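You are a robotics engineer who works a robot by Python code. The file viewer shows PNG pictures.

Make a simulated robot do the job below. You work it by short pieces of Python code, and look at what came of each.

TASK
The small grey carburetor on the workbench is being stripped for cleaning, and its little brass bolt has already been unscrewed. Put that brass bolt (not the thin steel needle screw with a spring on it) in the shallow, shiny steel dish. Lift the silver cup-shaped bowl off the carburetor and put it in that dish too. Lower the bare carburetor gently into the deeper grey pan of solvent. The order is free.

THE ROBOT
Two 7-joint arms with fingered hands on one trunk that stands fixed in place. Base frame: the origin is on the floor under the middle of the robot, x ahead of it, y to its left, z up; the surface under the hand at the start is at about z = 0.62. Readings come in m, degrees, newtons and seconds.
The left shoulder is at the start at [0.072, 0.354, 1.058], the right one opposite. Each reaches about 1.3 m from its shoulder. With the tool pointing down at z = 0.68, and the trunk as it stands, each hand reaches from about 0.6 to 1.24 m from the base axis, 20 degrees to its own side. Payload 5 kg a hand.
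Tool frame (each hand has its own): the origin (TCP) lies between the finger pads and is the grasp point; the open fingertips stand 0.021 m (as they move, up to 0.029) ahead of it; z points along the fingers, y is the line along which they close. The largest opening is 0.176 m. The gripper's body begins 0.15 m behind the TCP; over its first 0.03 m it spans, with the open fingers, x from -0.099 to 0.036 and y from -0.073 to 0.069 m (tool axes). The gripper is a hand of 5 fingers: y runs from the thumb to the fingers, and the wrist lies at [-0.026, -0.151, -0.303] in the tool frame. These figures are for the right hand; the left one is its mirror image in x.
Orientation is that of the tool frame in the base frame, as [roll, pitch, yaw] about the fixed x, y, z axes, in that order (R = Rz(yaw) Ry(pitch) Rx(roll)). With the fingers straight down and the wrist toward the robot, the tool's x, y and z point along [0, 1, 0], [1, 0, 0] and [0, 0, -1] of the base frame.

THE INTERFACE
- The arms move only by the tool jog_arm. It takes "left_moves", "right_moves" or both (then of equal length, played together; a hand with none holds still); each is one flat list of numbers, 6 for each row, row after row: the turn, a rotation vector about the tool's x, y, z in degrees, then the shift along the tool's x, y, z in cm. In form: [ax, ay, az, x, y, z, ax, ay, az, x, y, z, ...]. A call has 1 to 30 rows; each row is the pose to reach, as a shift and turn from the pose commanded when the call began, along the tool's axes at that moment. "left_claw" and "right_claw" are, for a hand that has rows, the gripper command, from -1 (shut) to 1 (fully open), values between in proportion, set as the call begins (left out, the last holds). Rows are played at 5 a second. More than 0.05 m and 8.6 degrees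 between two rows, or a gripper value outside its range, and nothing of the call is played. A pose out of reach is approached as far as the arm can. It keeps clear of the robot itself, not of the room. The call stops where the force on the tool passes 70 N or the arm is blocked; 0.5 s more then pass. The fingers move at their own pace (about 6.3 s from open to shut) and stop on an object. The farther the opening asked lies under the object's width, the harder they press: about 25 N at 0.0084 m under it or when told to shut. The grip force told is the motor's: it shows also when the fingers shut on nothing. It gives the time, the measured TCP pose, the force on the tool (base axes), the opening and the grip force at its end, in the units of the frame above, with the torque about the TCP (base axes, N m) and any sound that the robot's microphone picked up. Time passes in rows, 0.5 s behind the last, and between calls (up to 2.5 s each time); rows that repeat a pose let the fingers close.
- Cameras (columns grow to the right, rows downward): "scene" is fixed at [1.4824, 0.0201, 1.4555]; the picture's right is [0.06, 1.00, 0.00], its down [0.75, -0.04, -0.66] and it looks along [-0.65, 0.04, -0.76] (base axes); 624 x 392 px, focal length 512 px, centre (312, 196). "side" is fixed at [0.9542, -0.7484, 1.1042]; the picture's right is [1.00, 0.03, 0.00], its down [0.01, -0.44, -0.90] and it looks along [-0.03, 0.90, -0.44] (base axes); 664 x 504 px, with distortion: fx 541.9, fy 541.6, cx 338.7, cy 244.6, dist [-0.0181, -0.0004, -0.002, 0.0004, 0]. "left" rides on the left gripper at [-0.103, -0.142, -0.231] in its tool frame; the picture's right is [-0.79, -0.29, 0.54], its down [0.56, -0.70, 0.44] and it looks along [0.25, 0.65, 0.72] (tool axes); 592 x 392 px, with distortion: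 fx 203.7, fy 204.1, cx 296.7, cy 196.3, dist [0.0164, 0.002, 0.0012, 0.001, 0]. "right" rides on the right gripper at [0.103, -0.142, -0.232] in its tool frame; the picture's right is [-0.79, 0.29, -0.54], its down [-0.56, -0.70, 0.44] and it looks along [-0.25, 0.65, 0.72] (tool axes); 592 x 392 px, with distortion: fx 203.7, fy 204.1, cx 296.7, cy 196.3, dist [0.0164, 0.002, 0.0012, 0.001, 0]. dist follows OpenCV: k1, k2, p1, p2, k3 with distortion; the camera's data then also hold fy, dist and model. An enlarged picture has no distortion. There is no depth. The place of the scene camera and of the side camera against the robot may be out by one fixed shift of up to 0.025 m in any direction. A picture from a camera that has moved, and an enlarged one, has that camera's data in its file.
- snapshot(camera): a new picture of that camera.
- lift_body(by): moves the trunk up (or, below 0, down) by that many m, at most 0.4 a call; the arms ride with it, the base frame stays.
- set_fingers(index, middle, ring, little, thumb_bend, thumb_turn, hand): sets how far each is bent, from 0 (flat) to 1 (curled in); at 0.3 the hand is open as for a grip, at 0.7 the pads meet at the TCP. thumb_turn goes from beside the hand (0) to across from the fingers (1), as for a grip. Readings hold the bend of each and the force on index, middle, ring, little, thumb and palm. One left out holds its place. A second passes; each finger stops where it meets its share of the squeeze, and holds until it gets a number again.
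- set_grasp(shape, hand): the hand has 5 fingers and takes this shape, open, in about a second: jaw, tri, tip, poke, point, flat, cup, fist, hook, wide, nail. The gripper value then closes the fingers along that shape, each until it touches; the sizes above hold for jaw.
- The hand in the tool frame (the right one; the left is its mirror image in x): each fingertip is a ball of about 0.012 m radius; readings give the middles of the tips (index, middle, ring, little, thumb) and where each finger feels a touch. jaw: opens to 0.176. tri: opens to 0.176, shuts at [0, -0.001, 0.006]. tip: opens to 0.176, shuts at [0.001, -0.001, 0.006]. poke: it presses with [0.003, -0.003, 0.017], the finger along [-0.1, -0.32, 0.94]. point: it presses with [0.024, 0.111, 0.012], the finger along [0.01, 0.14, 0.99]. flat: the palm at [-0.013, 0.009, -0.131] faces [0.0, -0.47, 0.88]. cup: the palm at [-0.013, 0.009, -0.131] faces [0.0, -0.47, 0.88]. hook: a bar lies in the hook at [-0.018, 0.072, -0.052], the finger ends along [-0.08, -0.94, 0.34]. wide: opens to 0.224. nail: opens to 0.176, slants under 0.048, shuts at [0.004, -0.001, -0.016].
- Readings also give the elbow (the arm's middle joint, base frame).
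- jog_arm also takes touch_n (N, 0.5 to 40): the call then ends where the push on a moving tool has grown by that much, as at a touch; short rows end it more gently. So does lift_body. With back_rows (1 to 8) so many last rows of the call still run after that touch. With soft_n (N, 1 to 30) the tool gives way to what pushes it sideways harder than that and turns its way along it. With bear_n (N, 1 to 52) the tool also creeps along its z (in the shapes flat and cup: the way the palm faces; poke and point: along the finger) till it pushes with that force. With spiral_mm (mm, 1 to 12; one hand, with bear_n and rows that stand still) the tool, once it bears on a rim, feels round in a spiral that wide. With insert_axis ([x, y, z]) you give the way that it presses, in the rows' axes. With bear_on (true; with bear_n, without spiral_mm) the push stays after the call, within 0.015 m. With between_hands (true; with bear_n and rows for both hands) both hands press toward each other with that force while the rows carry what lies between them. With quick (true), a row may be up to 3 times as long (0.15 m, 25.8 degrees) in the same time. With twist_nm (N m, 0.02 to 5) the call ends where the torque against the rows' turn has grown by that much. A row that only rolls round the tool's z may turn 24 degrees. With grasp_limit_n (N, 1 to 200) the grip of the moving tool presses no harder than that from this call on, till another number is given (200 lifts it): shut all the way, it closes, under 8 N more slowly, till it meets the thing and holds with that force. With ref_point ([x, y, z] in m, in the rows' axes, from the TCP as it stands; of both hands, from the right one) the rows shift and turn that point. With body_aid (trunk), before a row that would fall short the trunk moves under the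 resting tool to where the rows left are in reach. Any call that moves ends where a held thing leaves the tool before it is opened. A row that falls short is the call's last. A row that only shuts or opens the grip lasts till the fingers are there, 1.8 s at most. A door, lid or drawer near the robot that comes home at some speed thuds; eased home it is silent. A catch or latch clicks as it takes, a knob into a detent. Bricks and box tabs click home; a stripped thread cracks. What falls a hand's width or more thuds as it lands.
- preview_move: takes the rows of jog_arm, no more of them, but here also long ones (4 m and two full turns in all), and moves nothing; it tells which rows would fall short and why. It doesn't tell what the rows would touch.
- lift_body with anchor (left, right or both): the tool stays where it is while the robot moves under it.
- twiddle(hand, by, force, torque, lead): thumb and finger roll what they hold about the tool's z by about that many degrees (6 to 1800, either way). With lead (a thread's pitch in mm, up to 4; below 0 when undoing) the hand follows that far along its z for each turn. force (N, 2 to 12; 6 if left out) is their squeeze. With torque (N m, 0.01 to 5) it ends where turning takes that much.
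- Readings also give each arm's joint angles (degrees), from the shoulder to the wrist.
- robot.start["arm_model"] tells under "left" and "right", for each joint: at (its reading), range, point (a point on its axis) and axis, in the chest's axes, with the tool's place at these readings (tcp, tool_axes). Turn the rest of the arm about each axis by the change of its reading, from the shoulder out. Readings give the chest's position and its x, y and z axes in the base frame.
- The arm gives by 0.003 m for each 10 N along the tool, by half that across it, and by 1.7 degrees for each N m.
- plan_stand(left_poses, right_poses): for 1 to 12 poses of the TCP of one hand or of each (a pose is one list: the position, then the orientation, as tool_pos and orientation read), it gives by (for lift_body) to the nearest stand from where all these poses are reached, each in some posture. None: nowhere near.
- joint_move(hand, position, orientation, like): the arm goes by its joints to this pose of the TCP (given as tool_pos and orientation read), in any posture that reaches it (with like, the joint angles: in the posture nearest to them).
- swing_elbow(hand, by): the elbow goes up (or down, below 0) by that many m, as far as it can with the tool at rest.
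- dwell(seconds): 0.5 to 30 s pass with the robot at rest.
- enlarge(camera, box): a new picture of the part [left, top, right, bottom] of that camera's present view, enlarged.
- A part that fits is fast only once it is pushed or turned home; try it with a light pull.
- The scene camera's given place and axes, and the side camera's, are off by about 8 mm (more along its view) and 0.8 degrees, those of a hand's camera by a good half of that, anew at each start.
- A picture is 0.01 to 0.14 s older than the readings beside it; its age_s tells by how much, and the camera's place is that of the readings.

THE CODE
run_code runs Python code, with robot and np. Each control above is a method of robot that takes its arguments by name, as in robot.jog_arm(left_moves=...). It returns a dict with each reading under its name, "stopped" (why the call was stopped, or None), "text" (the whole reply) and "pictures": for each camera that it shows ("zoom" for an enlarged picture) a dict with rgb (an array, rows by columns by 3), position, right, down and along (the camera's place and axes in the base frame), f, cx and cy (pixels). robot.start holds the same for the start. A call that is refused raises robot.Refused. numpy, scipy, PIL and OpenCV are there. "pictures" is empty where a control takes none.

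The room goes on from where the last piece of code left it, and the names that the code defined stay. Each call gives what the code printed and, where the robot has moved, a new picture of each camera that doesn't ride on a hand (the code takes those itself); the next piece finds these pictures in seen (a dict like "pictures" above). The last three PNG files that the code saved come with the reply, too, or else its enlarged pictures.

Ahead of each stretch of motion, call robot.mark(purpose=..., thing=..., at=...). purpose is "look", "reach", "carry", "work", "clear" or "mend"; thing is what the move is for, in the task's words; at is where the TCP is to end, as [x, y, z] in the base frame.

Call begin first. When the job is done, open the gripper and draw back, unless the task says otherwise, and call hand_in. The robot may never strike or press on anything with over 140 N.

Request:
begin()

```text
The code runs in /workdir/runs/start0.
time: 0.0
left_tool_pos: [0.7709, 0.4672, 0.9164]
left_orientation: [-179.9, -0.1, 89.9]
left_wrist_force: [-0.5, 0.5, -0.5]
left_ft_torque: [0.0, 0.01, 0.02]
left_grip_width: 0.1753
left_gripper_force: 0.0
left_shape: jaw
left_bend: [0.3, 0.3, 0.3, 0.3, 0.3, 0.97]
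left_finger forces: [0.0, 0.0, 0.1, 0.0, 0.1, 0.0]
left_fingertips: [[-0.0115, 0.1, 0.0059], [0.0192, 0.1004, 0.0074], [0.0479, 0.1007, -0.0003], [0.0752, 0.0974, -0.032], [-0.0009, -0.1014, 0.003]]
left_joint angles: [64.4, 38.9, -11.4, 115.4, 46.0, -116.2, 27.1]
left_elbow: [0.407, 0.6628, 0.8475]
right_tool_pos: [0.8925, -0.2105, 0.9279]
right_orientation: [179.9, 0.1, 90.0]
right_wrist_force: [0.1, -0.2, -0.1]
right_ft_torque: [0.01, -0.03, 0.01]
right_grip_width: 0.1757
right_gripper_force: 0.0
right_shape: jaw
right_bend: [0.3, 0.3, 0.3, 0.3, 0.3, 0.97]
right_finger forces: [0.1, 0.0, 0.0, 0.0, 0.0, 0.1]
right_fingertips: [[0.0114, 0.1003, 0.0056], [-0.0188, 0.1009, 0.0078], [-0.0478, 0.101, 0.0001], [-0.0744, 0.0984, -0.0317], [0.0009, -0.1011, 0.0036]]
right_joint angles: [75.8, 10.9, -24.9, 97.9, 22.3, -116.5, 29.1]
right_elbow: [0.5284, -0.4326, 0.8698]
trunk travel left (down, up): [-0.22, 0.581]
chest position: [0.0678, -0.0003, 1.061]
chest axes: [[0.9756, 0.0, -0.2194], [0.0, 1.0, -0.0001], [0.2194, 0.0001, 0.9756]]
at 0 s; pictures: scene, side
```

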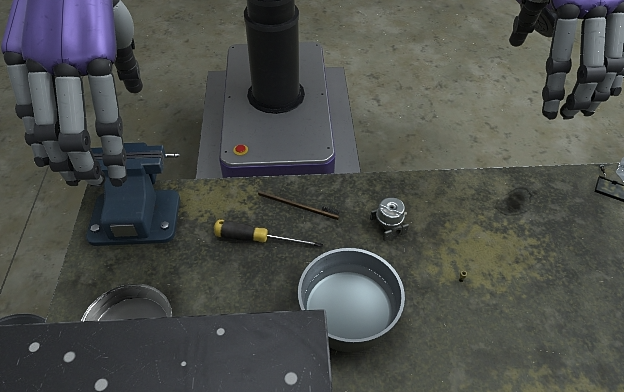

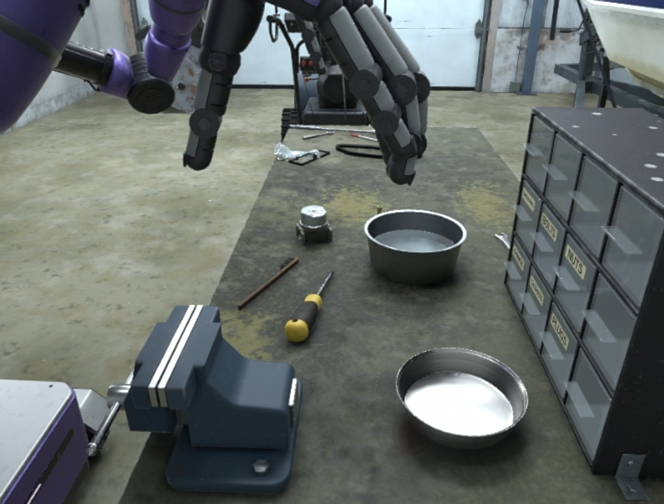

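```python
from PIL import Image
import pprint
print(robot.start.keys())
for k,v in robot.start['pictures'].items():
    print(k,{a:b for a,b in v.items() if a!='rgb'})
def save(p,name):
    Image.fromarray(p['rgb'].astype(np.uint8)).save(name)
Z={}
def zoom(cam,box,name):
    r=robot.enlarge(camera=cam,box=box)
    p=r['pictures']['zoom'];Z[name]=p
    save(p,name+'.png');print(name,p['rgb'].shape,{a:b for a,b in p.items() if a!='rgb'})
    return p
zoom('scene',[355,185,435,245],'sc_carb')
zoom('scene',[433,252,493,297],'sc_bolt')
zoom('side',[275,190,355,250],'sd_carb')
```

```text
dict_keys(['stopped', 'text', 'time', 'left_tool_pos', 'left_orientation', 'left_wrist_force', 'left_ft_torque', 'left_grip_width', 'left_gripper_force', 'left_shape', 'left_bend', 'left_finger forces', 'left_fingertips', 'left_joint angles', 'left_elbow', 'right_tool_pos', 'right_orientation', 'right_wrist_force', 'right_ft_torque', 'right_grip_width', 'right_gripper_force', 'right_shape', 'right_bend', 'right_finger forces', 'right_fingertips', 'right_joint angles', 'right_elbow', 'trunk travel left (down, up)', 'chest position', 'chest axes', 'pictures', 'arm_model'])
scene {'position': array([1.4824, 0.0201, 1.4555]), 'right': array([0.0578, 0.9983, 0.    ]), 'down': array([ 0.7539, -0.0436, -0.6555]), 'along': array([-0.6544,  0.0379, -0.7552]), 'f': 511.9, 'cx': 312.0, 'cy': 196.0, 'age_s': 0.018}
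right {'position': array([ 0.7502, -0.109 ,  1.1605]), 'right': array([ 0.2883, -0.7902,  0.5408]), 'down': array([-0.7017, -0.5587, -0.4423]), 'along': array([ 0.6516, -0.2519, -0.7155]), 'f': 203.7, 'cx': 296.7, 'cy': 196.3, 'fy': 204.1, 'dist': array([0.0164, 0.002 , 0.0012, 0.001 , 0.    ]), 'model': 'radial', 'age_s': 0.043}
left {'position': array([0.6305, 0.3633, 1.1474]), 'right': array([-0.288 , -0.7902, -0.541 ]), 'down': array([-0.7027,  0.5583, -0.4412]), 'along': array([ 0.6507,  0.253 , -0.716 ]), 'f': 203.7, 'cx': 296.7, 'cy': 196.3, 'fy': 204.1, 'dist': array([0.0164, 0.002 , 0.0012, 0.001 , 0.    ]), 'model': 'radial', 'age_s': 0.045}
side {'position': array([ 0.9542, -0.7484,  1.1042]), 'right': array([0.9995, 0.0316, 0.    ]), 'down': array([ 0.0139, -0.4395, -0.8981]), 'along': array([-0.0284,  0.8977, -0.4398]), 'f': 541.9, 'cx': 338.7, 'cy': 244.6, 'fy': 541.6, 'dist': array([-0.0181, -0.0004, -0.002 ,  0.0004,  0.    ]), 'model': 'radial', 'age_s': 0.019}
sc_carb (392, 624, 3) {'position': array([1.4824, 0.0201, 1.4555]), 'right': array([0.0578, 0.9983, 0.    ]), 'down': array([ 0.7539, -0.0436, -0.6555]), 'along': array([-0.6544,  0.0379, -0.7552]), 'f': 3344.5, 'cx': -230.3, 'cy': 71.9, 'age_s': 0.018}
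sc_bolt (392, 624, 3) {'position': array([1.4824, 0.0201, 1.4555]), 'right': array([0.0578, 0.9983, 0.    ]), 'down': array([ 0.7539, -0.0436, -0.6555]), 'along': array([-0.6544,  0.0379, -0.7552]), 'f': 4459.3, 'cx': -1003.4, 'cy': -487.8, 'age_s': 0.018}
sd_carb (504, 664, 3) {'position': array([ 0.9542, -0.7484,  1.1042]), 'right': array([0.9995, 0.0316, 0.    ]), 'down': array([ 0.0139, -0.4395, -0.8981]), 'along': array([-0.0284,  0.8977, -0.4398]), 'f': 4494.6, 'cx': 528.7, 'cy': 455.9, 'age_s': 0.019}
at 0 s; pictures: sc_carb.png, sc_bolt.png, sd_carb.png
```

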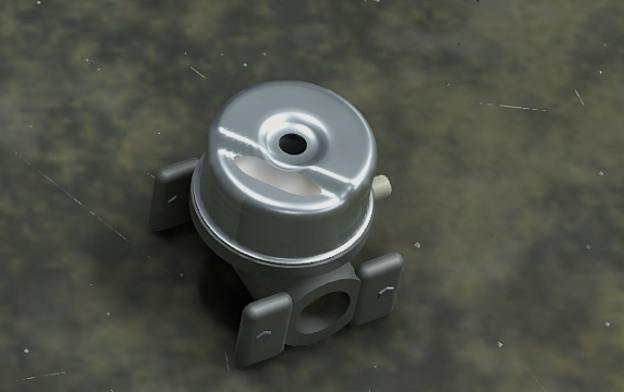

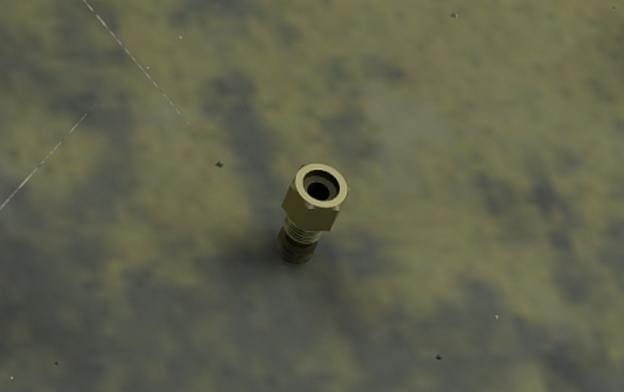

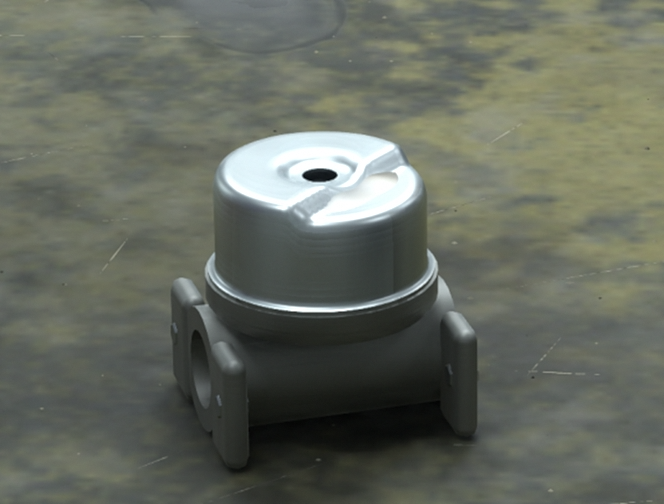

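```python
zoom('side',[360,190,400,225],'sd_bolt')
for h in ['left','right']:
    p=robot.start['pictures'][h]
    Image.fromarray(p['rgb']).resize((1184,784),Image.LANCZOS).save(h+'0.png')
```

```text
sd_bolt (504, 664, 3) {'position': array([ 0.9542, -0.7484,  1.1042]), 'right': array([0.9995, 0.0316, 0.    ]), 'down': array([ 0.0139, -0.4395, -0.8981]), 'along': array([-0.0284,  0.8977, -0.4398]), 'f': 7802.6, 'cx': -262.6, 'cy': 786.1, 'age_s': 0.019}
at 0 s; pictures: sd_bolt.png, left0.png, right0.png
```

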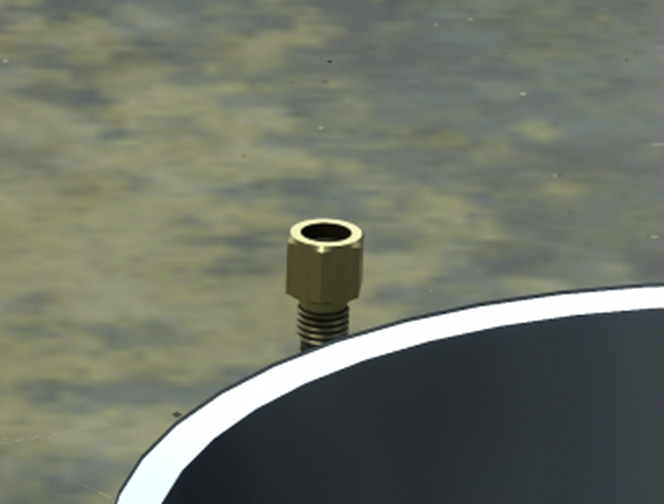

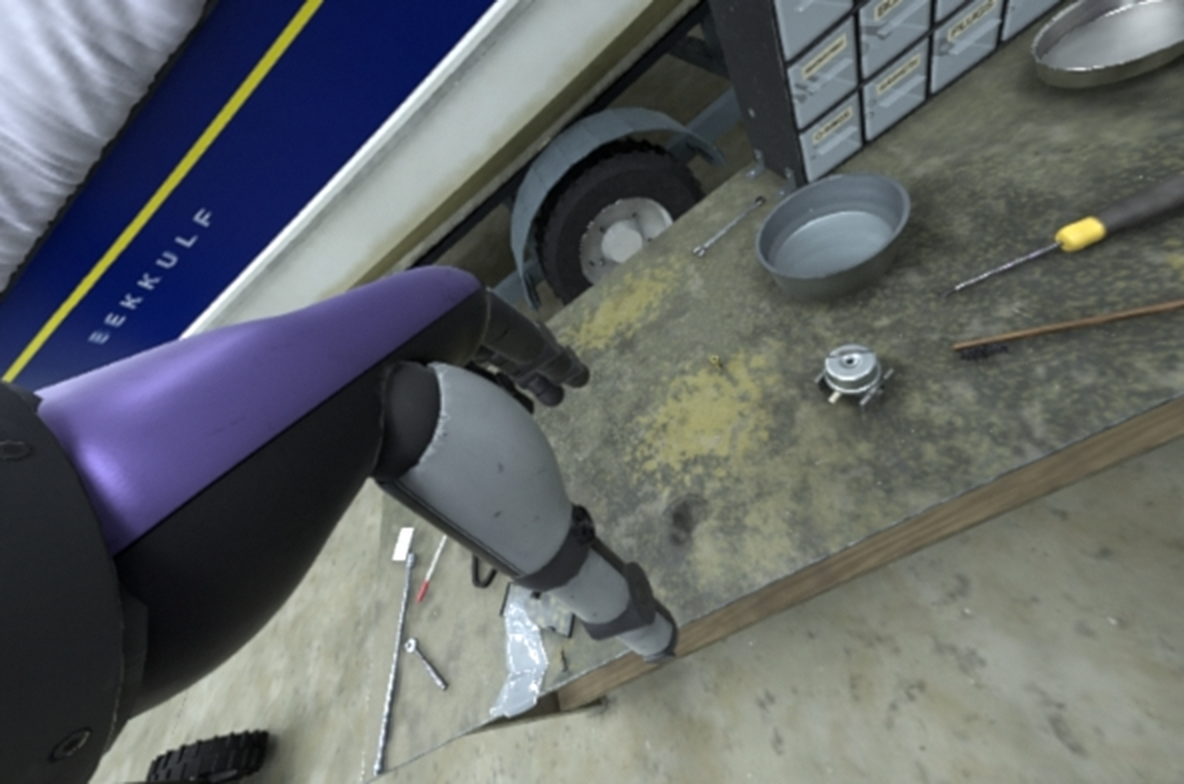

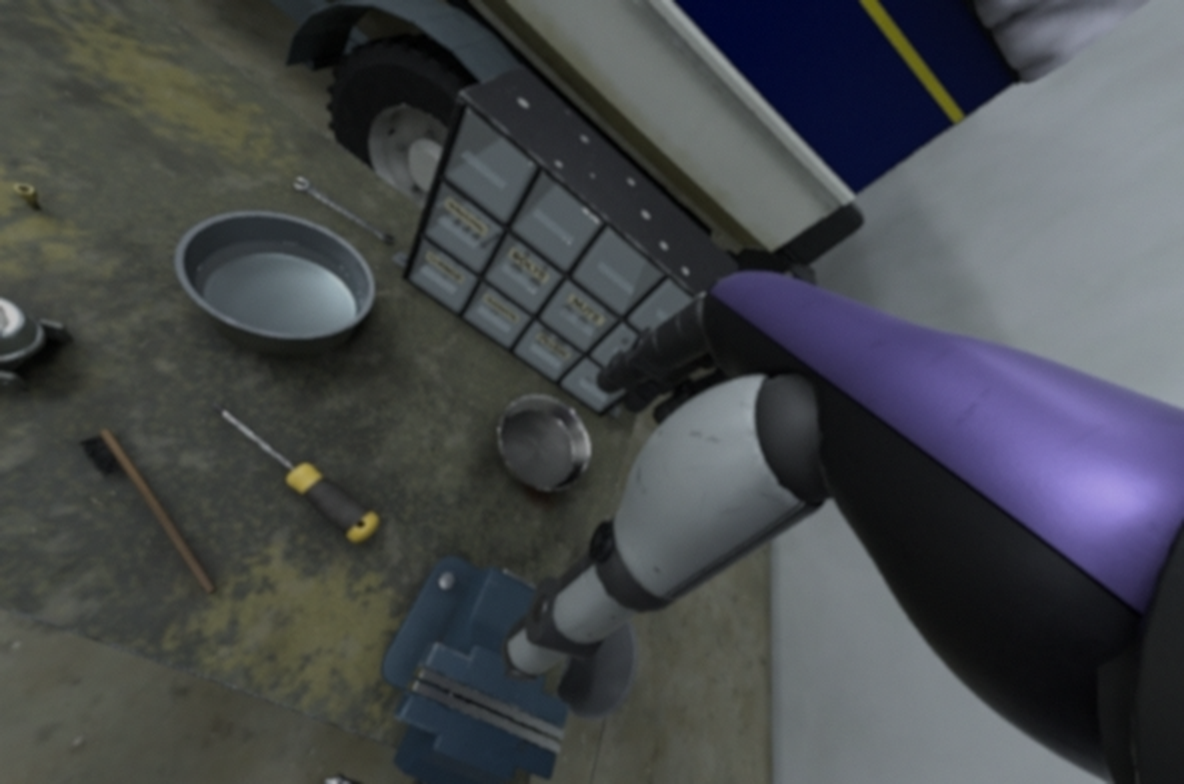

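```python
zoom('left',[340,150,460,220],'l_cb')
zoom('right',[0,80,90,200],'r_cb')
zoom('right',[235,185,310,255],'r_dish')
```

```text
l_cb (393, 592, 3) {'position': array([0.6305, 0.3633, 1.1474]), 'right': array([-0.288 , -0.7902, -0.541 ]), 'down': array([-0.7027,  0.5583, -0.4412]), 'along': array([ 0.6507,  0.253 , -0.716 ]), 'f': 1022.8, 'cx': -217.2, 'cy': 252.9, 'age_s': 0.045}
r_cb (393, 592, 3) {'position': array([ 0.7502, -0.109 ,  1.1605]), 'right': array([ 0.2883, -0.7902,  0.5408]), 'down': array([-0.7017, -0.5587, -0.4423]), 'along': array([ 0.6516, -0.2519, -0.7155]), 'f': 681.0, 'cx': 981.2, 'cy': 380.9, 'age_s': 0.043}
r_dish (393, 592, 3) {'position': array([ 0.7502, -0.109 ,  1.1605]), 'right': array([ 0.2883, -0.7902,  0.5408]), 'down': array([-0.7017, -0.5587, -0.4423]), 'along': array([ 0.6516, -0.2519, -0.7155]), 'f': 1145.6, 'cx': 431.8, 'cy': 63.6, 'age_s': 0.043}
at 0 s; pictures: l_cb.png, r_cb.png, r_dish.png
```

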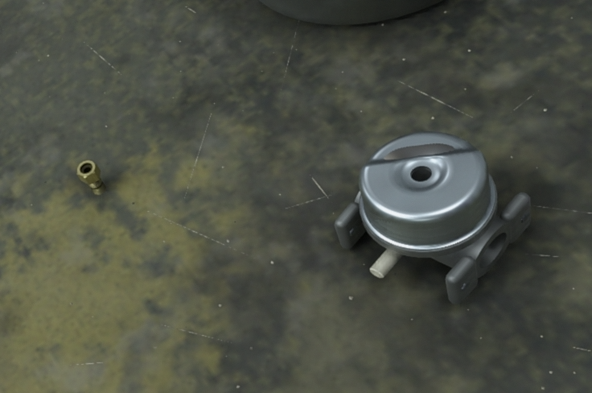

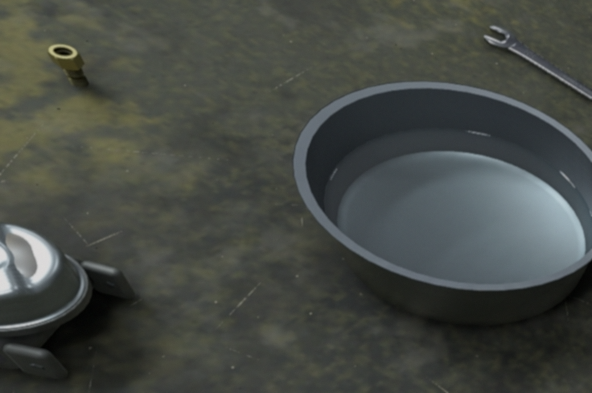

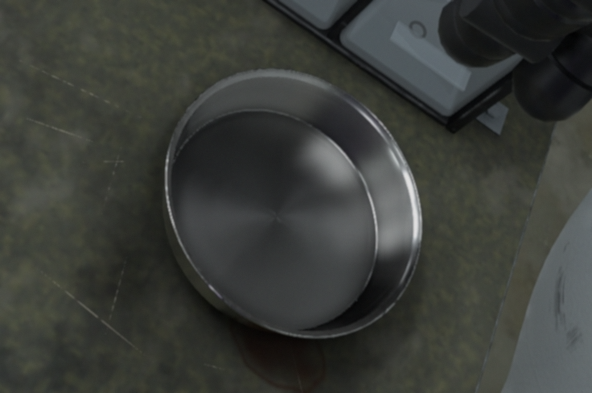

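```python
zoom('side',[350,195,480,295],'sd_pan')
zoom('side',[380,335,545,460],'sd_dish')
zoom('scene',[270,240,440,350],'sc_pan')
```

```text
sd_pan (504, 664, 3) {'position': array([ 0.9542, -0.7484,  1.1042]), 'right': array([0.9995, 0.0316, 0.    ]), 'down': array([ 0.0139, -0.4395, -0.8981]), 'along': array([-0.0284,  0.8977, -0.4398]), 'f': 2727.3, 'cx': -52.6, 'cy': 249.8, 'age_s': 0.019}
sd_dish (504, 664, 3) {'position': array([ 0.9542, -0.7484,  1.1042]), 'right': array([0.9995, 0.0316, 0.    ]), 'down': array([ 0.0139, -0.4395, -0.8981]), 'along': array([-0.0284,  0.8977, -0.4398]), 'f': 2157.6, 'cx': -163.8, 'cy': -361.0, 'age_s': 0.019}
sc_pan (392, 624, 3) {'position': array([1.4824, 0.0201, 1.4555]), 'right': array([0.0578, 0.9983, 0.    ]), 'down': array([ 0.7539, -0.0436, -0.6555]), 'along': array([-0.6544,  0.0379, -0.7552]), 'f': 1824.3, 'cx': 158.8, 'cy': -156.8, 'age_s': 0.018}
at 0 s; pictures: sd_pan.png, sd_dish.png, sc_pan.png
```

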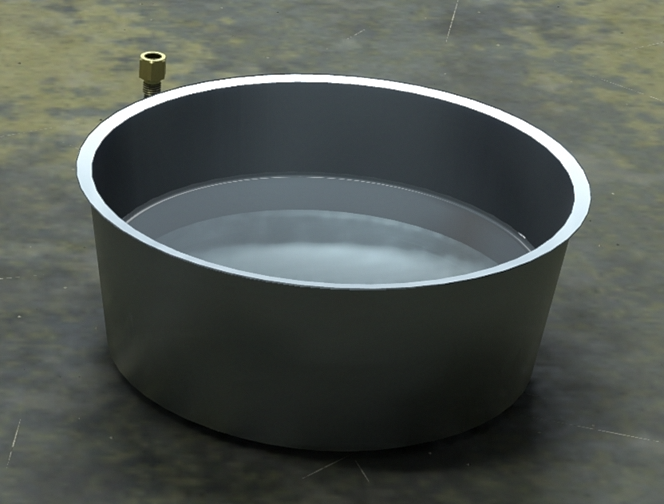

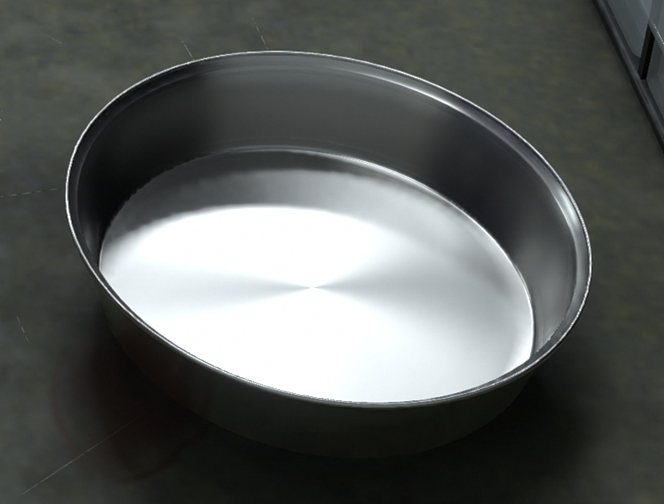

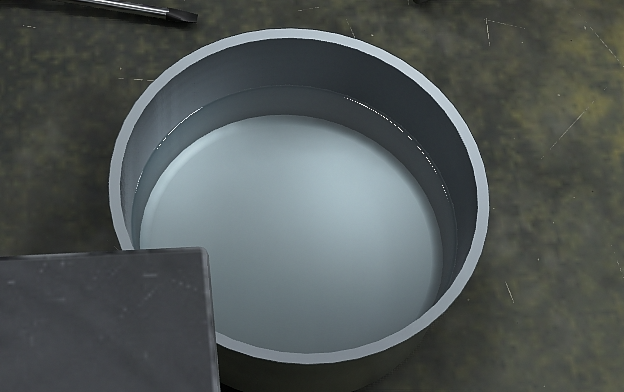

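```python
zoom('left',[235,285,325,365],'l_clutter')
zoom('side',[260,120,400,180],'sd_clutter')
zoom('scene',[200,175,360,265],'sc_tools')
```

```text
l_clutter (393, 592, 3) {'position': array([0.6305, 0.3633, 1.1474]), 'right': array([-0.288 , -0.7902, -0.541 ]), 'down': array([-0.7027,  0.5583, -0.4412]), 'along': array([ 0.6507,  0.253 , -0.716 ]), 'f': 1024.9, 'cx': 379.6, 'cy': -442.8, 'age_s': 0.045}
sd_clutter (504, 664, 3) {'position': array([ 0.9542, -0.7484,  1.1042]), 'right': array([0.9995, 0.0316, 0.    ]), 'down': array([ 0.0139, -0.4395, -0.8981]), 'along': array([-0.0284,  0.8977, -0.4398]), 'f': 2568.0, 'cx': 373.3, 'cy': 700.5, 'age_s': 0.019}
sc_tools (392, 624, 3) {'position': array([1.4824, 0.0201, 1.4555]), 'right': array([0.0578, 0.9983, 0.    ]), 'down': array([ 0.7539, -0.0436, -0.6555]), 'along': array([-0.6544,  0.0379, -0.7552]), 'f': 1996.4, 'cx': 436.8, 'cy': 102.4, 'age_s': 0.018}
at 0 s; pictures: l_clutter.png, sd_clutter.png, sc_tools.png
```

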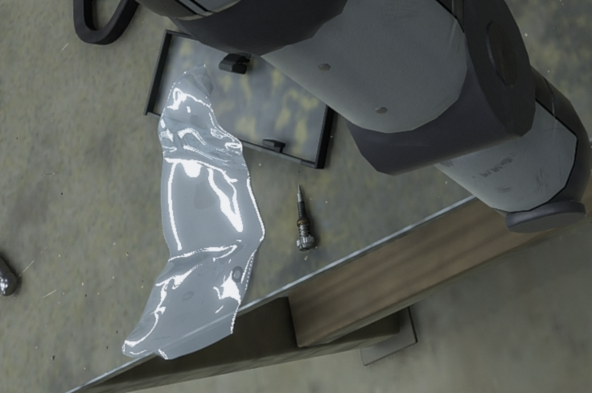

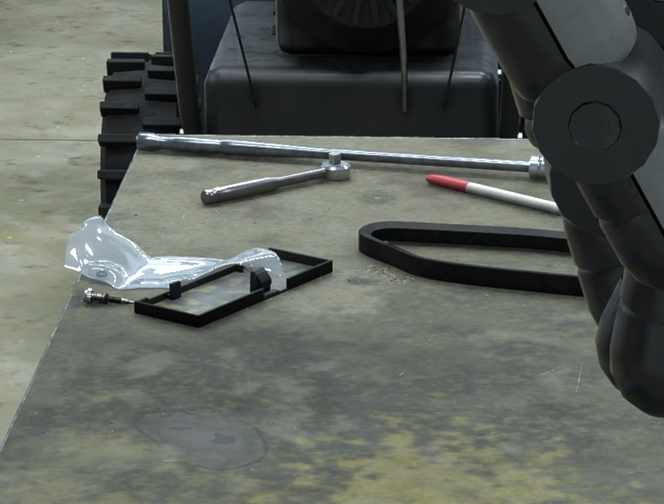

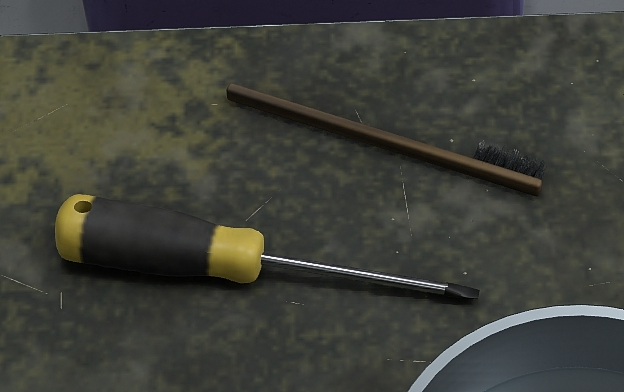

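```python
import cv2
from scipy.spatial.transform import Rotation as Rot
from scipy.optimize import least_squares
np.set_printoptions(precision=4,suppress=True,linewidth=160)
def camR(p):
    M=np.array([p['right'],p['down'],p['along']]).T
    U,_,Vt=np.linalg.svd(M);return U@Vt
def nrm(p,uv):
    if 'dist' in p and p.get('dist') is not None:
        K=np.array([[p['f'],0,p['cx']],[0,p.get('fy',p['f']),p['cy']],[0,0,1.]])
        q=cv2.undistortPoints(np.array([[uv]],float),K,np.array(p['dist']))[0,0]
        return np.array([q[0],q[1],1.])
    return np.array([(uv[0]-p['cx'])/p['f'],(uv[1]-p['cy'])/p['f'],1.])
def ray(p,uv):
    d=camR(p)@nrm(p,uv);return np.array(p['position']),d/np.linalg.norm(d)
def tri(rs):
    A=np.zeros((3,3));b=np.zeros(3)
    for o,d in rs:
        M=np.eye(3)-np.outer(d,d);A+=M;b+=M@o
    X=np.linalg.solve(A,b)
    return X,[round(float(np.linalg.norm(np.cross(X-o,d)))*1000,1) for o,d in rs]
def onz(r,z):
    o,d=r;return o+d*(z-o[2])/d[2]
obs={'bolt':[('sc_bolt',(321.5,185)),('sd_bolt',(325.5,232)),('l_cb',(86.5,168)),('r_cb',(62.5,51))],
'hole':[('sc_carb',(293,144)),('sd_carb',(320,176)),('l_cb',(421,174))],
'dish':[('sd_dish',(314,288)),('r_dish',(278,217))]}
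for k,v in obs.items():
    print(k,tri([ray(Z[n],uv) for n,uv in v]))
    for i in range(len(v)):
        for j in range(i+1,len(v)):
            print('   ',v[i][0],v[j][0],tri([ray(Z[v[i][0]],v[i][1]),ray(Z[v[j][0]],v[j][1])]))
pprint.pprint(robot.start['arm_model'])
```

```text
bolt (array([0.9983, 0.3368, 0.6591]), [11.5, 11.6, 11.1, 3.3])
    sc_bolt sd_bolt (array([1.0055, 0.3192, 0.6744]), [1.7, 1.7])
    sc_bolt l_cb (array([0.9927, 0.3378, 0.6538]), [9.8, 9.8])
    sc_bolt r_cb (array([0.9944, 0.3272, 0.6621]), [2.5, 2.5])
    sd_bolt l_cb (array([1.0029, 0.3482, 0.6569]), [6.9, 6.9])
    sd_bolt r_cb (array([1.0019, 0.335 , 0.6622]), [7.2, 7.2])
    l_cb r_cb (array([1.0035, 0.3465, 0.6441]), [0.5, 0.5])
hole (array([0.8671, 0.2247, 0.6956]), [15.0, 8.2, 12.9])
    sc_carb sd_carb (array([0.8744, 0.2068, 0.7088]), [2.1, 2.1])
    sc_carb l_cb (array([0.8618, 0.2241, 0.6899]), [12.9, 12.9])
    sd_carb l_cb (array([0.8695, 0.2375, 0.6924]), [4.3, 4.3])
dish (array([ 1.0778, -0.2447,  0.6372]), [6.2, 6.2])
    sd_dish r_dish (array([ 1.0778, -0.2447,  0.6372]), [6.2, 6.2])
{'left': {'at': [64.41, 38.94, -11.43, 115.45, 45.96, -116.17, 27.06],
          'axis': [[0.0, -1.0, -0.0001],
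                   [0.4187, -0.0001, 0.9081],
                   [-0.7063, -0.6285, 0.3256],
                   [0.4764, -0.7623, -0.438],
                   [-0.1693, 0.4093, -0.8965],
                   [-0.2891, -0.8903, -0.3519],
                   [-0.771, -0.0014, 0.6369]],
          'point': [[0.0047, 0.2683, -0.002],
                    [0.0047, 0.354, -0.002],
                    [0.1105, 0.4482, -0.0508],
                    [0.3765, 0.6621, -0.1338],
                    [0.4332, 0.6202, 0.0009],
                    [0.4862, 0.4919, 0.2818],
                    [0.5286, 0.492, 0.2468]],
          'range': [[-66.0, 170.0],
                    [-23.0, 147.0],
                    [-147.0, 147.0],
                    [2.0, 144.0],
                    [-164.0, 164.0],
                    [-115.0, 115.0],
                    [-172.0, 172.0]],
          'slides': [False, False, False, False, False, False, False],
          'tcp': [0.7032, 0.4662, 0.0224],
          'tool_axes': [[-0.0007, 1.0, 0.0013],
                        [0.9726, 0.0004, 0.2325],
                        [0.2325, 0.0015, -0.9726]]},
 'right': {'at': [75.76, 10.92, -24.92, 97.87, 22.28, -116.46, 29.11],
           'axis': [[0.0, -1.0, -0.0001],
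                    [-0.2319, 0.0001, -0.9727],
                    [0.9551, -0.1894, -0.2277],
                    [-0.0694, -0.8905, 0.4497],
                    [0.1544, 0.4358, 0.8867],
                    [0.3095, -0.8736, 0.3754],
                    [0.7712, -0.0003, -0.6366]],
           'point': [[0.0047, -0.2685, -0.0021],
                     [0.0047, -0.3542, -0.0021],
                     [0.1477, -0.3826, -0.0362],
                     [0.4921, -0.4336, -0.084],
                     [0.5511, -0.3741, 0.0428],
                     [0.5995, -0.2376, 0.3207],
                     [0.6419, -0.2376, 0.2857]],
           'range': [[-66.0, 170.0],
                     [-23.0, 147.0],
                     [-147.0, 147.0],
                     [2.0, 144.0],
                     [-164.0, 164.0],
                     [-115.0, 115.0],
                     [-172.0, 172.0]],
           'slides': [False, False, False, False, False, False, False],
           'tcp': [0.8165, -0.2114, 0.0614],
           'tool_axes': [[0.0002, 1.0, -0.0003],
                         [0.9725, -0.0002, 0.2328],
                         [0.2328, -0.0003, -0.9725]]}}
at 0 s; pictures: none, as the robot has not moved
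```

```python
import time
def proj(p,X,R=None,o=None):
    R=camR(p) if R is None else R; o=np.array(p['position']) if o is None else o
    c=(np.asarray(X)-o)@R
    x=c[...,0]/c[...,2];y=c[...,1]/c[...,2]
    if p.get('dist') is not None:
        k1,k2,p1,p2,k3=p['dist'];r2=x*x+y*y;s=1+k1*r2+k2*r2*r2+k3*r2**3
        x,y=x*s+2*p1*x*y+p2*(r2+2*x*x),y*s+p1*(r2+2*y*y)+2*p2*x*y
    return np.stack([p['f']*x+p['cx'],p.get('fy',p['f'])*y+p['cy']],-1)
t0=time.time()
tiles={}
def tile(cam,boxes):
    out=[]
    for b in boxes:
        out.append(robot.enlarge(camera=cam,box=b)['pictures']['zoom'])
    return out
tiles['scene']=tile('scene',[[x,y,x+190,y+120] for x in (60,245,430) for y in (160,272)])
tiles['side']=tile('side',[[x,y,x+190,y+144] for x in (190,370) for y in (125,250,360)])
tiles['left']=tile('left',[[270,110,435,220],[425,110,590,220],[270,210,435,320],[400,190,565,300],[425,5,590,115]])
tiles['right']=tile('right',[[0,0,165,110],[0,100,165,210],[0,200,165,310],[150,130,315,240],[100,230,265,340]])
print(time.time()-t0)
res=0.0005;X0,X1,Y0,Y1=0.72,1.32,-0.42,0.68
def ortho(cam,z=0.625,poses=None):
    xs=np.arange(X0,X1,res);ys=np.arange(Y0,Y1,res)
    G=np.stack(list(np.meshgrid(xs,ys,indexing='ij'))+[np.full((len(xs),len(ys)),z)],-1)
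    out=np.zeros(G.shape,np.uint8)
    for p in tiles[cam]:
        uv=(proj(p,G) if poses is None else proj(p,G,*poses[cam])).astype(np.float32)
        h,w=p['rgb'].shape[:2]
        m=(uv[...,0]>0)&(uv[...,0]<w-1)&(uv[...,1]>0)&(uv[...,1]<h-1)
        im=cv2.remap(p['rgb'],uv[...,0],uv[...,1],cv2.INTER_LINEAR)
        out[m]=im[m]
    return out
O={c:ortho(c) for c in tiles}
Image.fromarray(np.vstack([np.hstack([O['scene'],O['side']]),np.hstack([O['left'],O['right']])])).resize((1760,960),Image.LANCZOS).save('ortho.png')
```

```text
13.252437353134155
at 0 s; pictures: ortho.png
```

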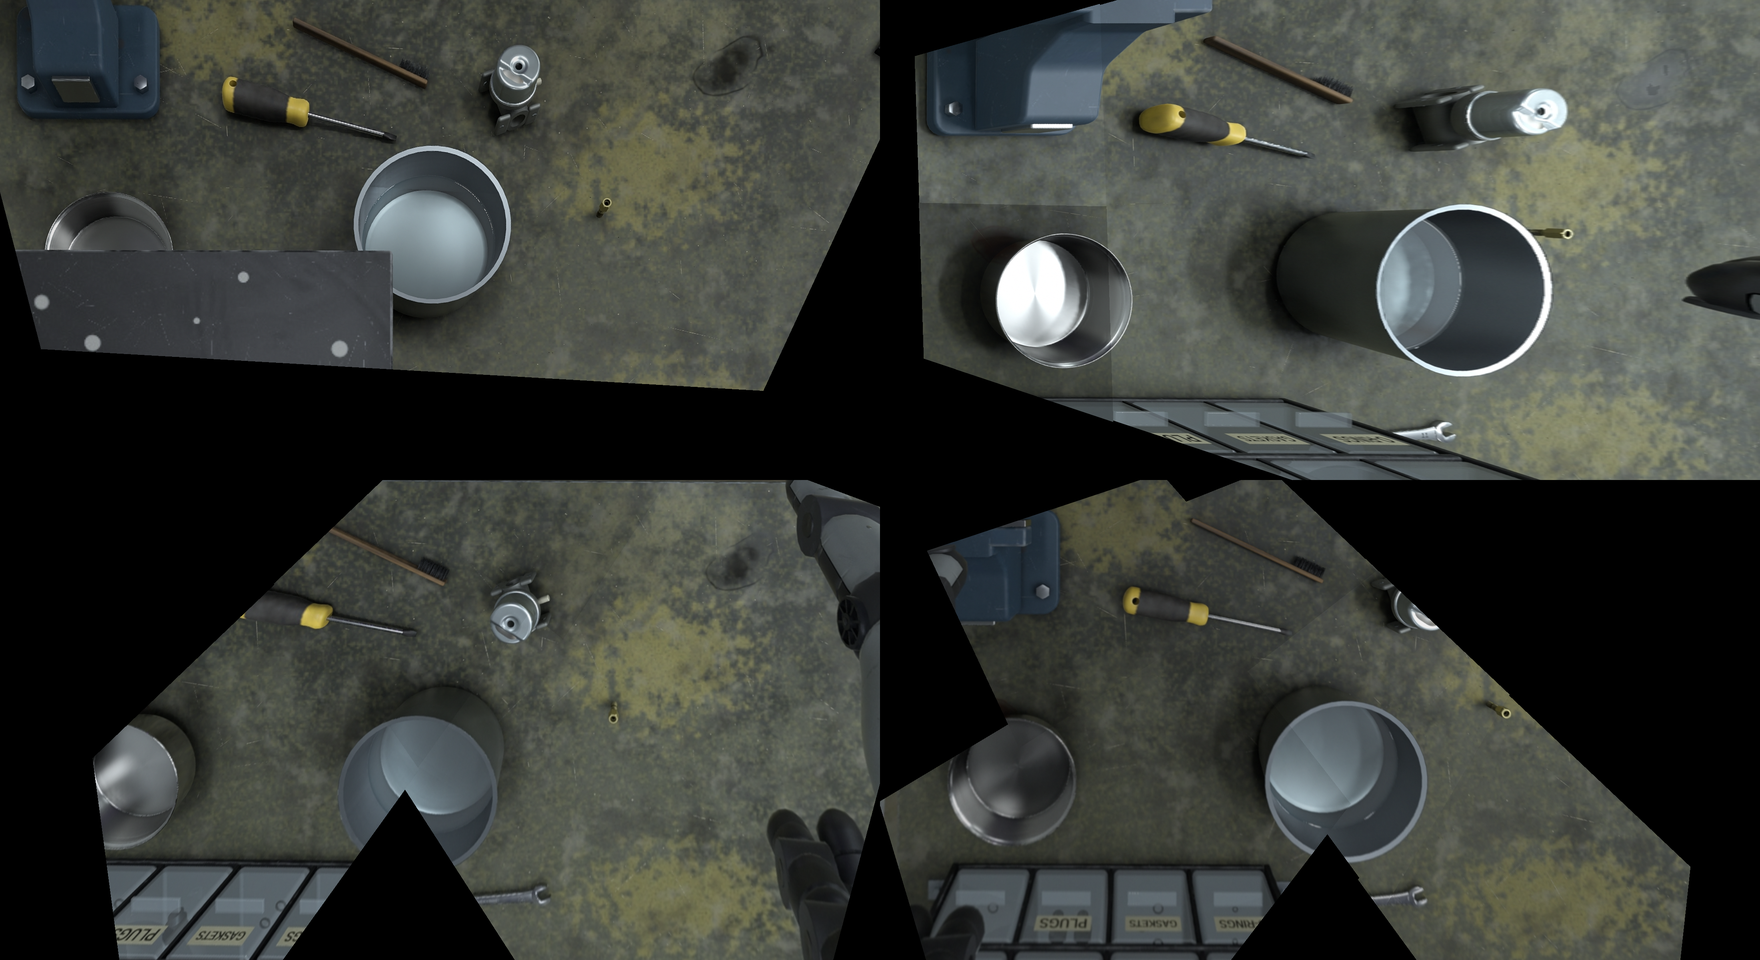

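```python
def prep(im):
    g=cv2.cvtColor(im,cv2.COLOR_RGB2GRAY).astype(np.float32)
    return cv2.GaussianBlur(g,(0,0),2)-cv2.GaussianBlur(g,(0,0),12)
def match(A,B,hs=40,sr=110,step=60,thr=0.6):
    a,b=prep(A),prep(B);ma=A.sum(-1)>0;mb=B.sum(-1)>0
    out=[]
    for i in range(hs,a.shape[0]-hs,step):
        for j in range(hs,a.shape[1]-hs,step):
            if not ma[max(0,i-hs-20):i+hs+20,max(0,j-hs-20):j+hs+20].all(): continue
            T=a[i-hs:i+hs+1,j-hs:j+hs+1]
            if T.std()>9 or T.std()<1.2: continue
            i0,j0=max(0,i-hs-sr),max(0,j-hs-sr)
            S=b[i0:i+hs+sr+1,j0:j+hs+sr+1]
            r=cv2.matchTemplate(S,T,cv2.TM_CCOEFF_NORMED)
            _,mx,_,(u,v)=cv2.minMaxLoc(r)
            if mx<thr or u in(0,r.shape[1]-1) or v in (0,r.shape[0]-1): continue
            du=0.5*(r[v,u-1]-r[v,u+1])/(r[v,u-1]-2*r[v,u]+r[v,u+1]);dv=0.5*(r[v-1,u]-r[v+1,u])/(r[v-1,u]-2*r[v,u]+r[v+1,u])
            I,J=i0+v+hs,j0+u+hs
            if not mb[I-hs:I+hs,J-hs:J+hs].all(): continue
            out.append((i,j,I+dv,J+du,mx))
    return np.array(out)
cams=['scene','side','left','right']
P0={c:robot.start['pictures'][c] for c in cams}
M={}
for i,a in enumerate(cams):
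    for b in cams[i+1:]:
        m=match(O[a],O[b])
        H,inl=cv2.findHomography(m[:,:2],m[:,2:4],cv2.RANSAC,2.0)
        m=m[inl[:,0]>0];print(a,b,len(inl),len(m))
        def tocam(c,ij):
            X=np.c_[X0+ij[:,0]*res,Y0+ij[:,1]*res,np.full(len(ij),0.625)]
            d=(X-P0[c]['position'])@camR(P0[c]);return d/np.linalg.norm(d,axis=1)[:,None]
        M[a,b]=(tocam(a,m[:,:2]),tocam(b,m[:,2:4]))
zoom('side',[160,100,260,180],'sd_thumb')
zoom('side',[350,115,450,195],'sd_fing')
zoom('scene',[500,10,624,130],'sc_lh')
```

```text
scene side 156 140
scene left 204 197
scene right 115 99
side left 225 215
side right 157 129
left right 176 142
sd_thumb (504, 664, 3) {'position': array([ 0.9542, -0.7484,  1.1042]), 'right': array([0.9995, 0.0316, 0.    ]), 'down': array([ 0.0139, -0.4395, -0.8981]), 'along': array([-0.0284,  0.8977, -0.4398]), 'f': 3407.0, 'cx': 1142.6, 'cy': 910.4, 'age_s': 0.019}
sd_fing (504, 664, 3) {'position': array([ 0.9542, -0.7484,  1.1042]), 'right': array([0.9995, 0.0316, 0.    ]), 'down': array([ 0.0139, -0.4395, -0.8981]), 'along': array([-0.0284,  0.8977, -0.4398]), 'f': 3414.2, 'cx': -54.4, 'cy': 816.6, 'age_s': 0.019}
sc_lh (392, 624, 3) {'position': array([1.4824, 0.0201, 1.4555]), 'right': array([0.0578, 0.9983, 0.    ]), 'down': array([ 0.7539, -0.0436, -0.6555]), 'along': array([-0.6544,  0.0379, -0.7552]), 'f': 1672.2, 'cx': -395.2, 'cy': 607.6, 'age_s': 0.018}
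at 0 s; pictures: sd_thumb.png, sd_fing.png, sc_lh.png
```

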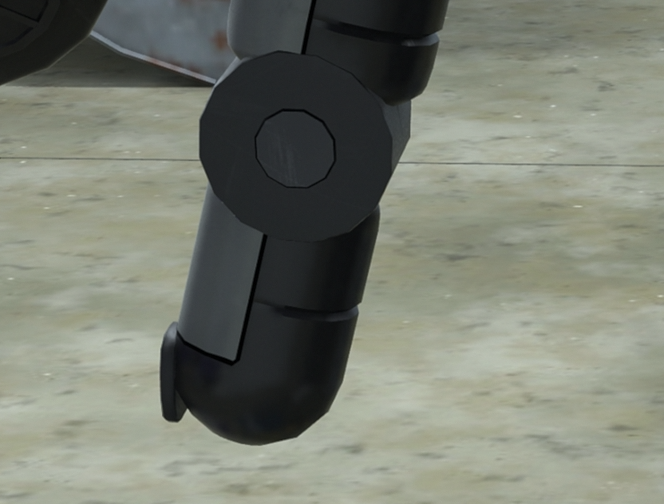

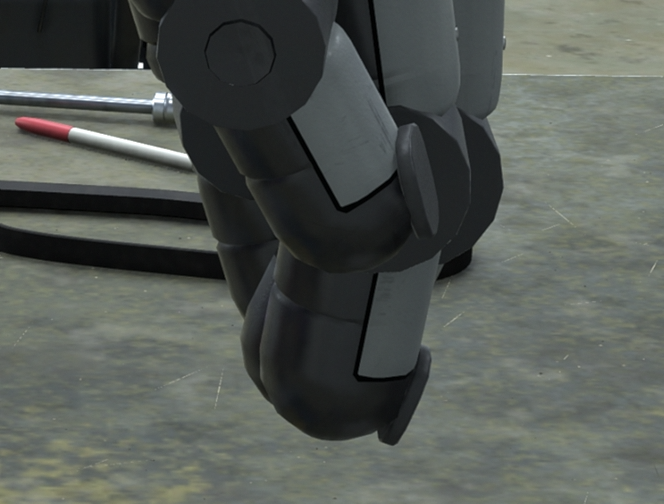

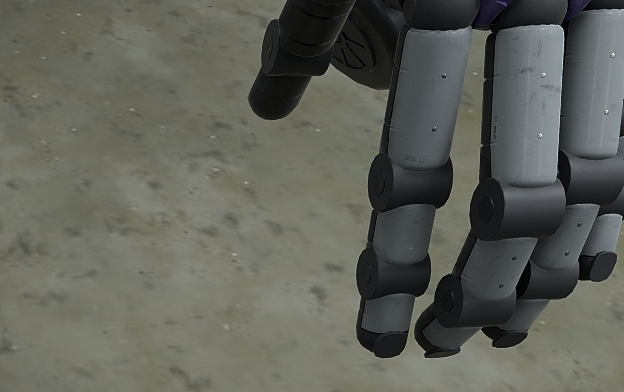

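```python
def Rt(o): return Rot.from_euler('xyz',o,degrees=True).as_matrix()
S=robot.start
def tipsW(r,h): return np.array(r[h+'_tool_pos'])+np.array(r[h+'_fingertips'])@Rt(r[h+'_orientation']).T
def overlay(p,pts,name,rad=None,pose=None,sc=2):
    im=cv2.resize(p['rgb'],None,fx=sc,fy=sc,interpolation=cv2.INTER_CUBIC)
    im=(255*(im/255.)**0.7).astype(np.uint8)
    for k,X in enumerate(pts):
        uv=proj(p,X) if pose is None else proj(p,X,*pose)
        c=tuple(int(round(v)) for v in (uv+0.5)*sc-0.5)
        cv2.circle(im,c,2,(255,0,0),-1)
        if rad is not None:
            cv2.circle(im,c,int(sc*p['f']*rad[k]/np.linalg.norm(X-p['position'])),(255,255,0),1)
    Image.fromarray(im).save(name+'.png')
rad=[.012]*4+[.014]
for cam,box,n,h in [('scene',[20,60,170,200],'sc_rh','right'),('left',[250,160,370,340],'l_own','left'),('right',[230,160,350,350],'r_own','right')]:
    p=zoom(cam,box,n);overlay(p,tipsW(S,h),n,rad)
```

```text
sc_rh (392, 624, 3) {'position': array([1.4824, 0.0201, 1.4555]), 'right': array([0.0578, 0.9983, 0.    ]), 'down': array([ 0.7539, -0.0436, -0.6555]), 'along': array([-0.6544,  0.0379, -0.7552]), 'f': 1433.3, 'cx': 873.6, 'cy': 380.8, 'age_s': 0.018}
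l_own (393, 592, 3) {'position': array([0.6305, 0.3633, 1.1474]), 'right': array([-0.288 , -0.7902, -0.541 ]), 'down': array([-0.7027,  0.5583, -0.4412]), 'along': array([ 0.6507,  0.253 , -0.716 ]), 'f': 449.1, 'cx': 266.8, 'cy': 79.8, 'age_s': 0.045}
r_own (393, 592, 3) {'position': array([ 0.7502, -0.109 ,  1.1605]), 'right': array([ 0.2883, -0.7902,  0.5408]), 'down': array([-0.7017, -0.5587, -0.4423]), 'along': array([ 0.6516, -0.2519, -0.7155]), 'f': 425.8, 'cx': 310.0, 'cy': 75.6, 'age_s': 0.043}
at 0 s; pictures: sc_rh.png, l_own.png, r_own.png
```

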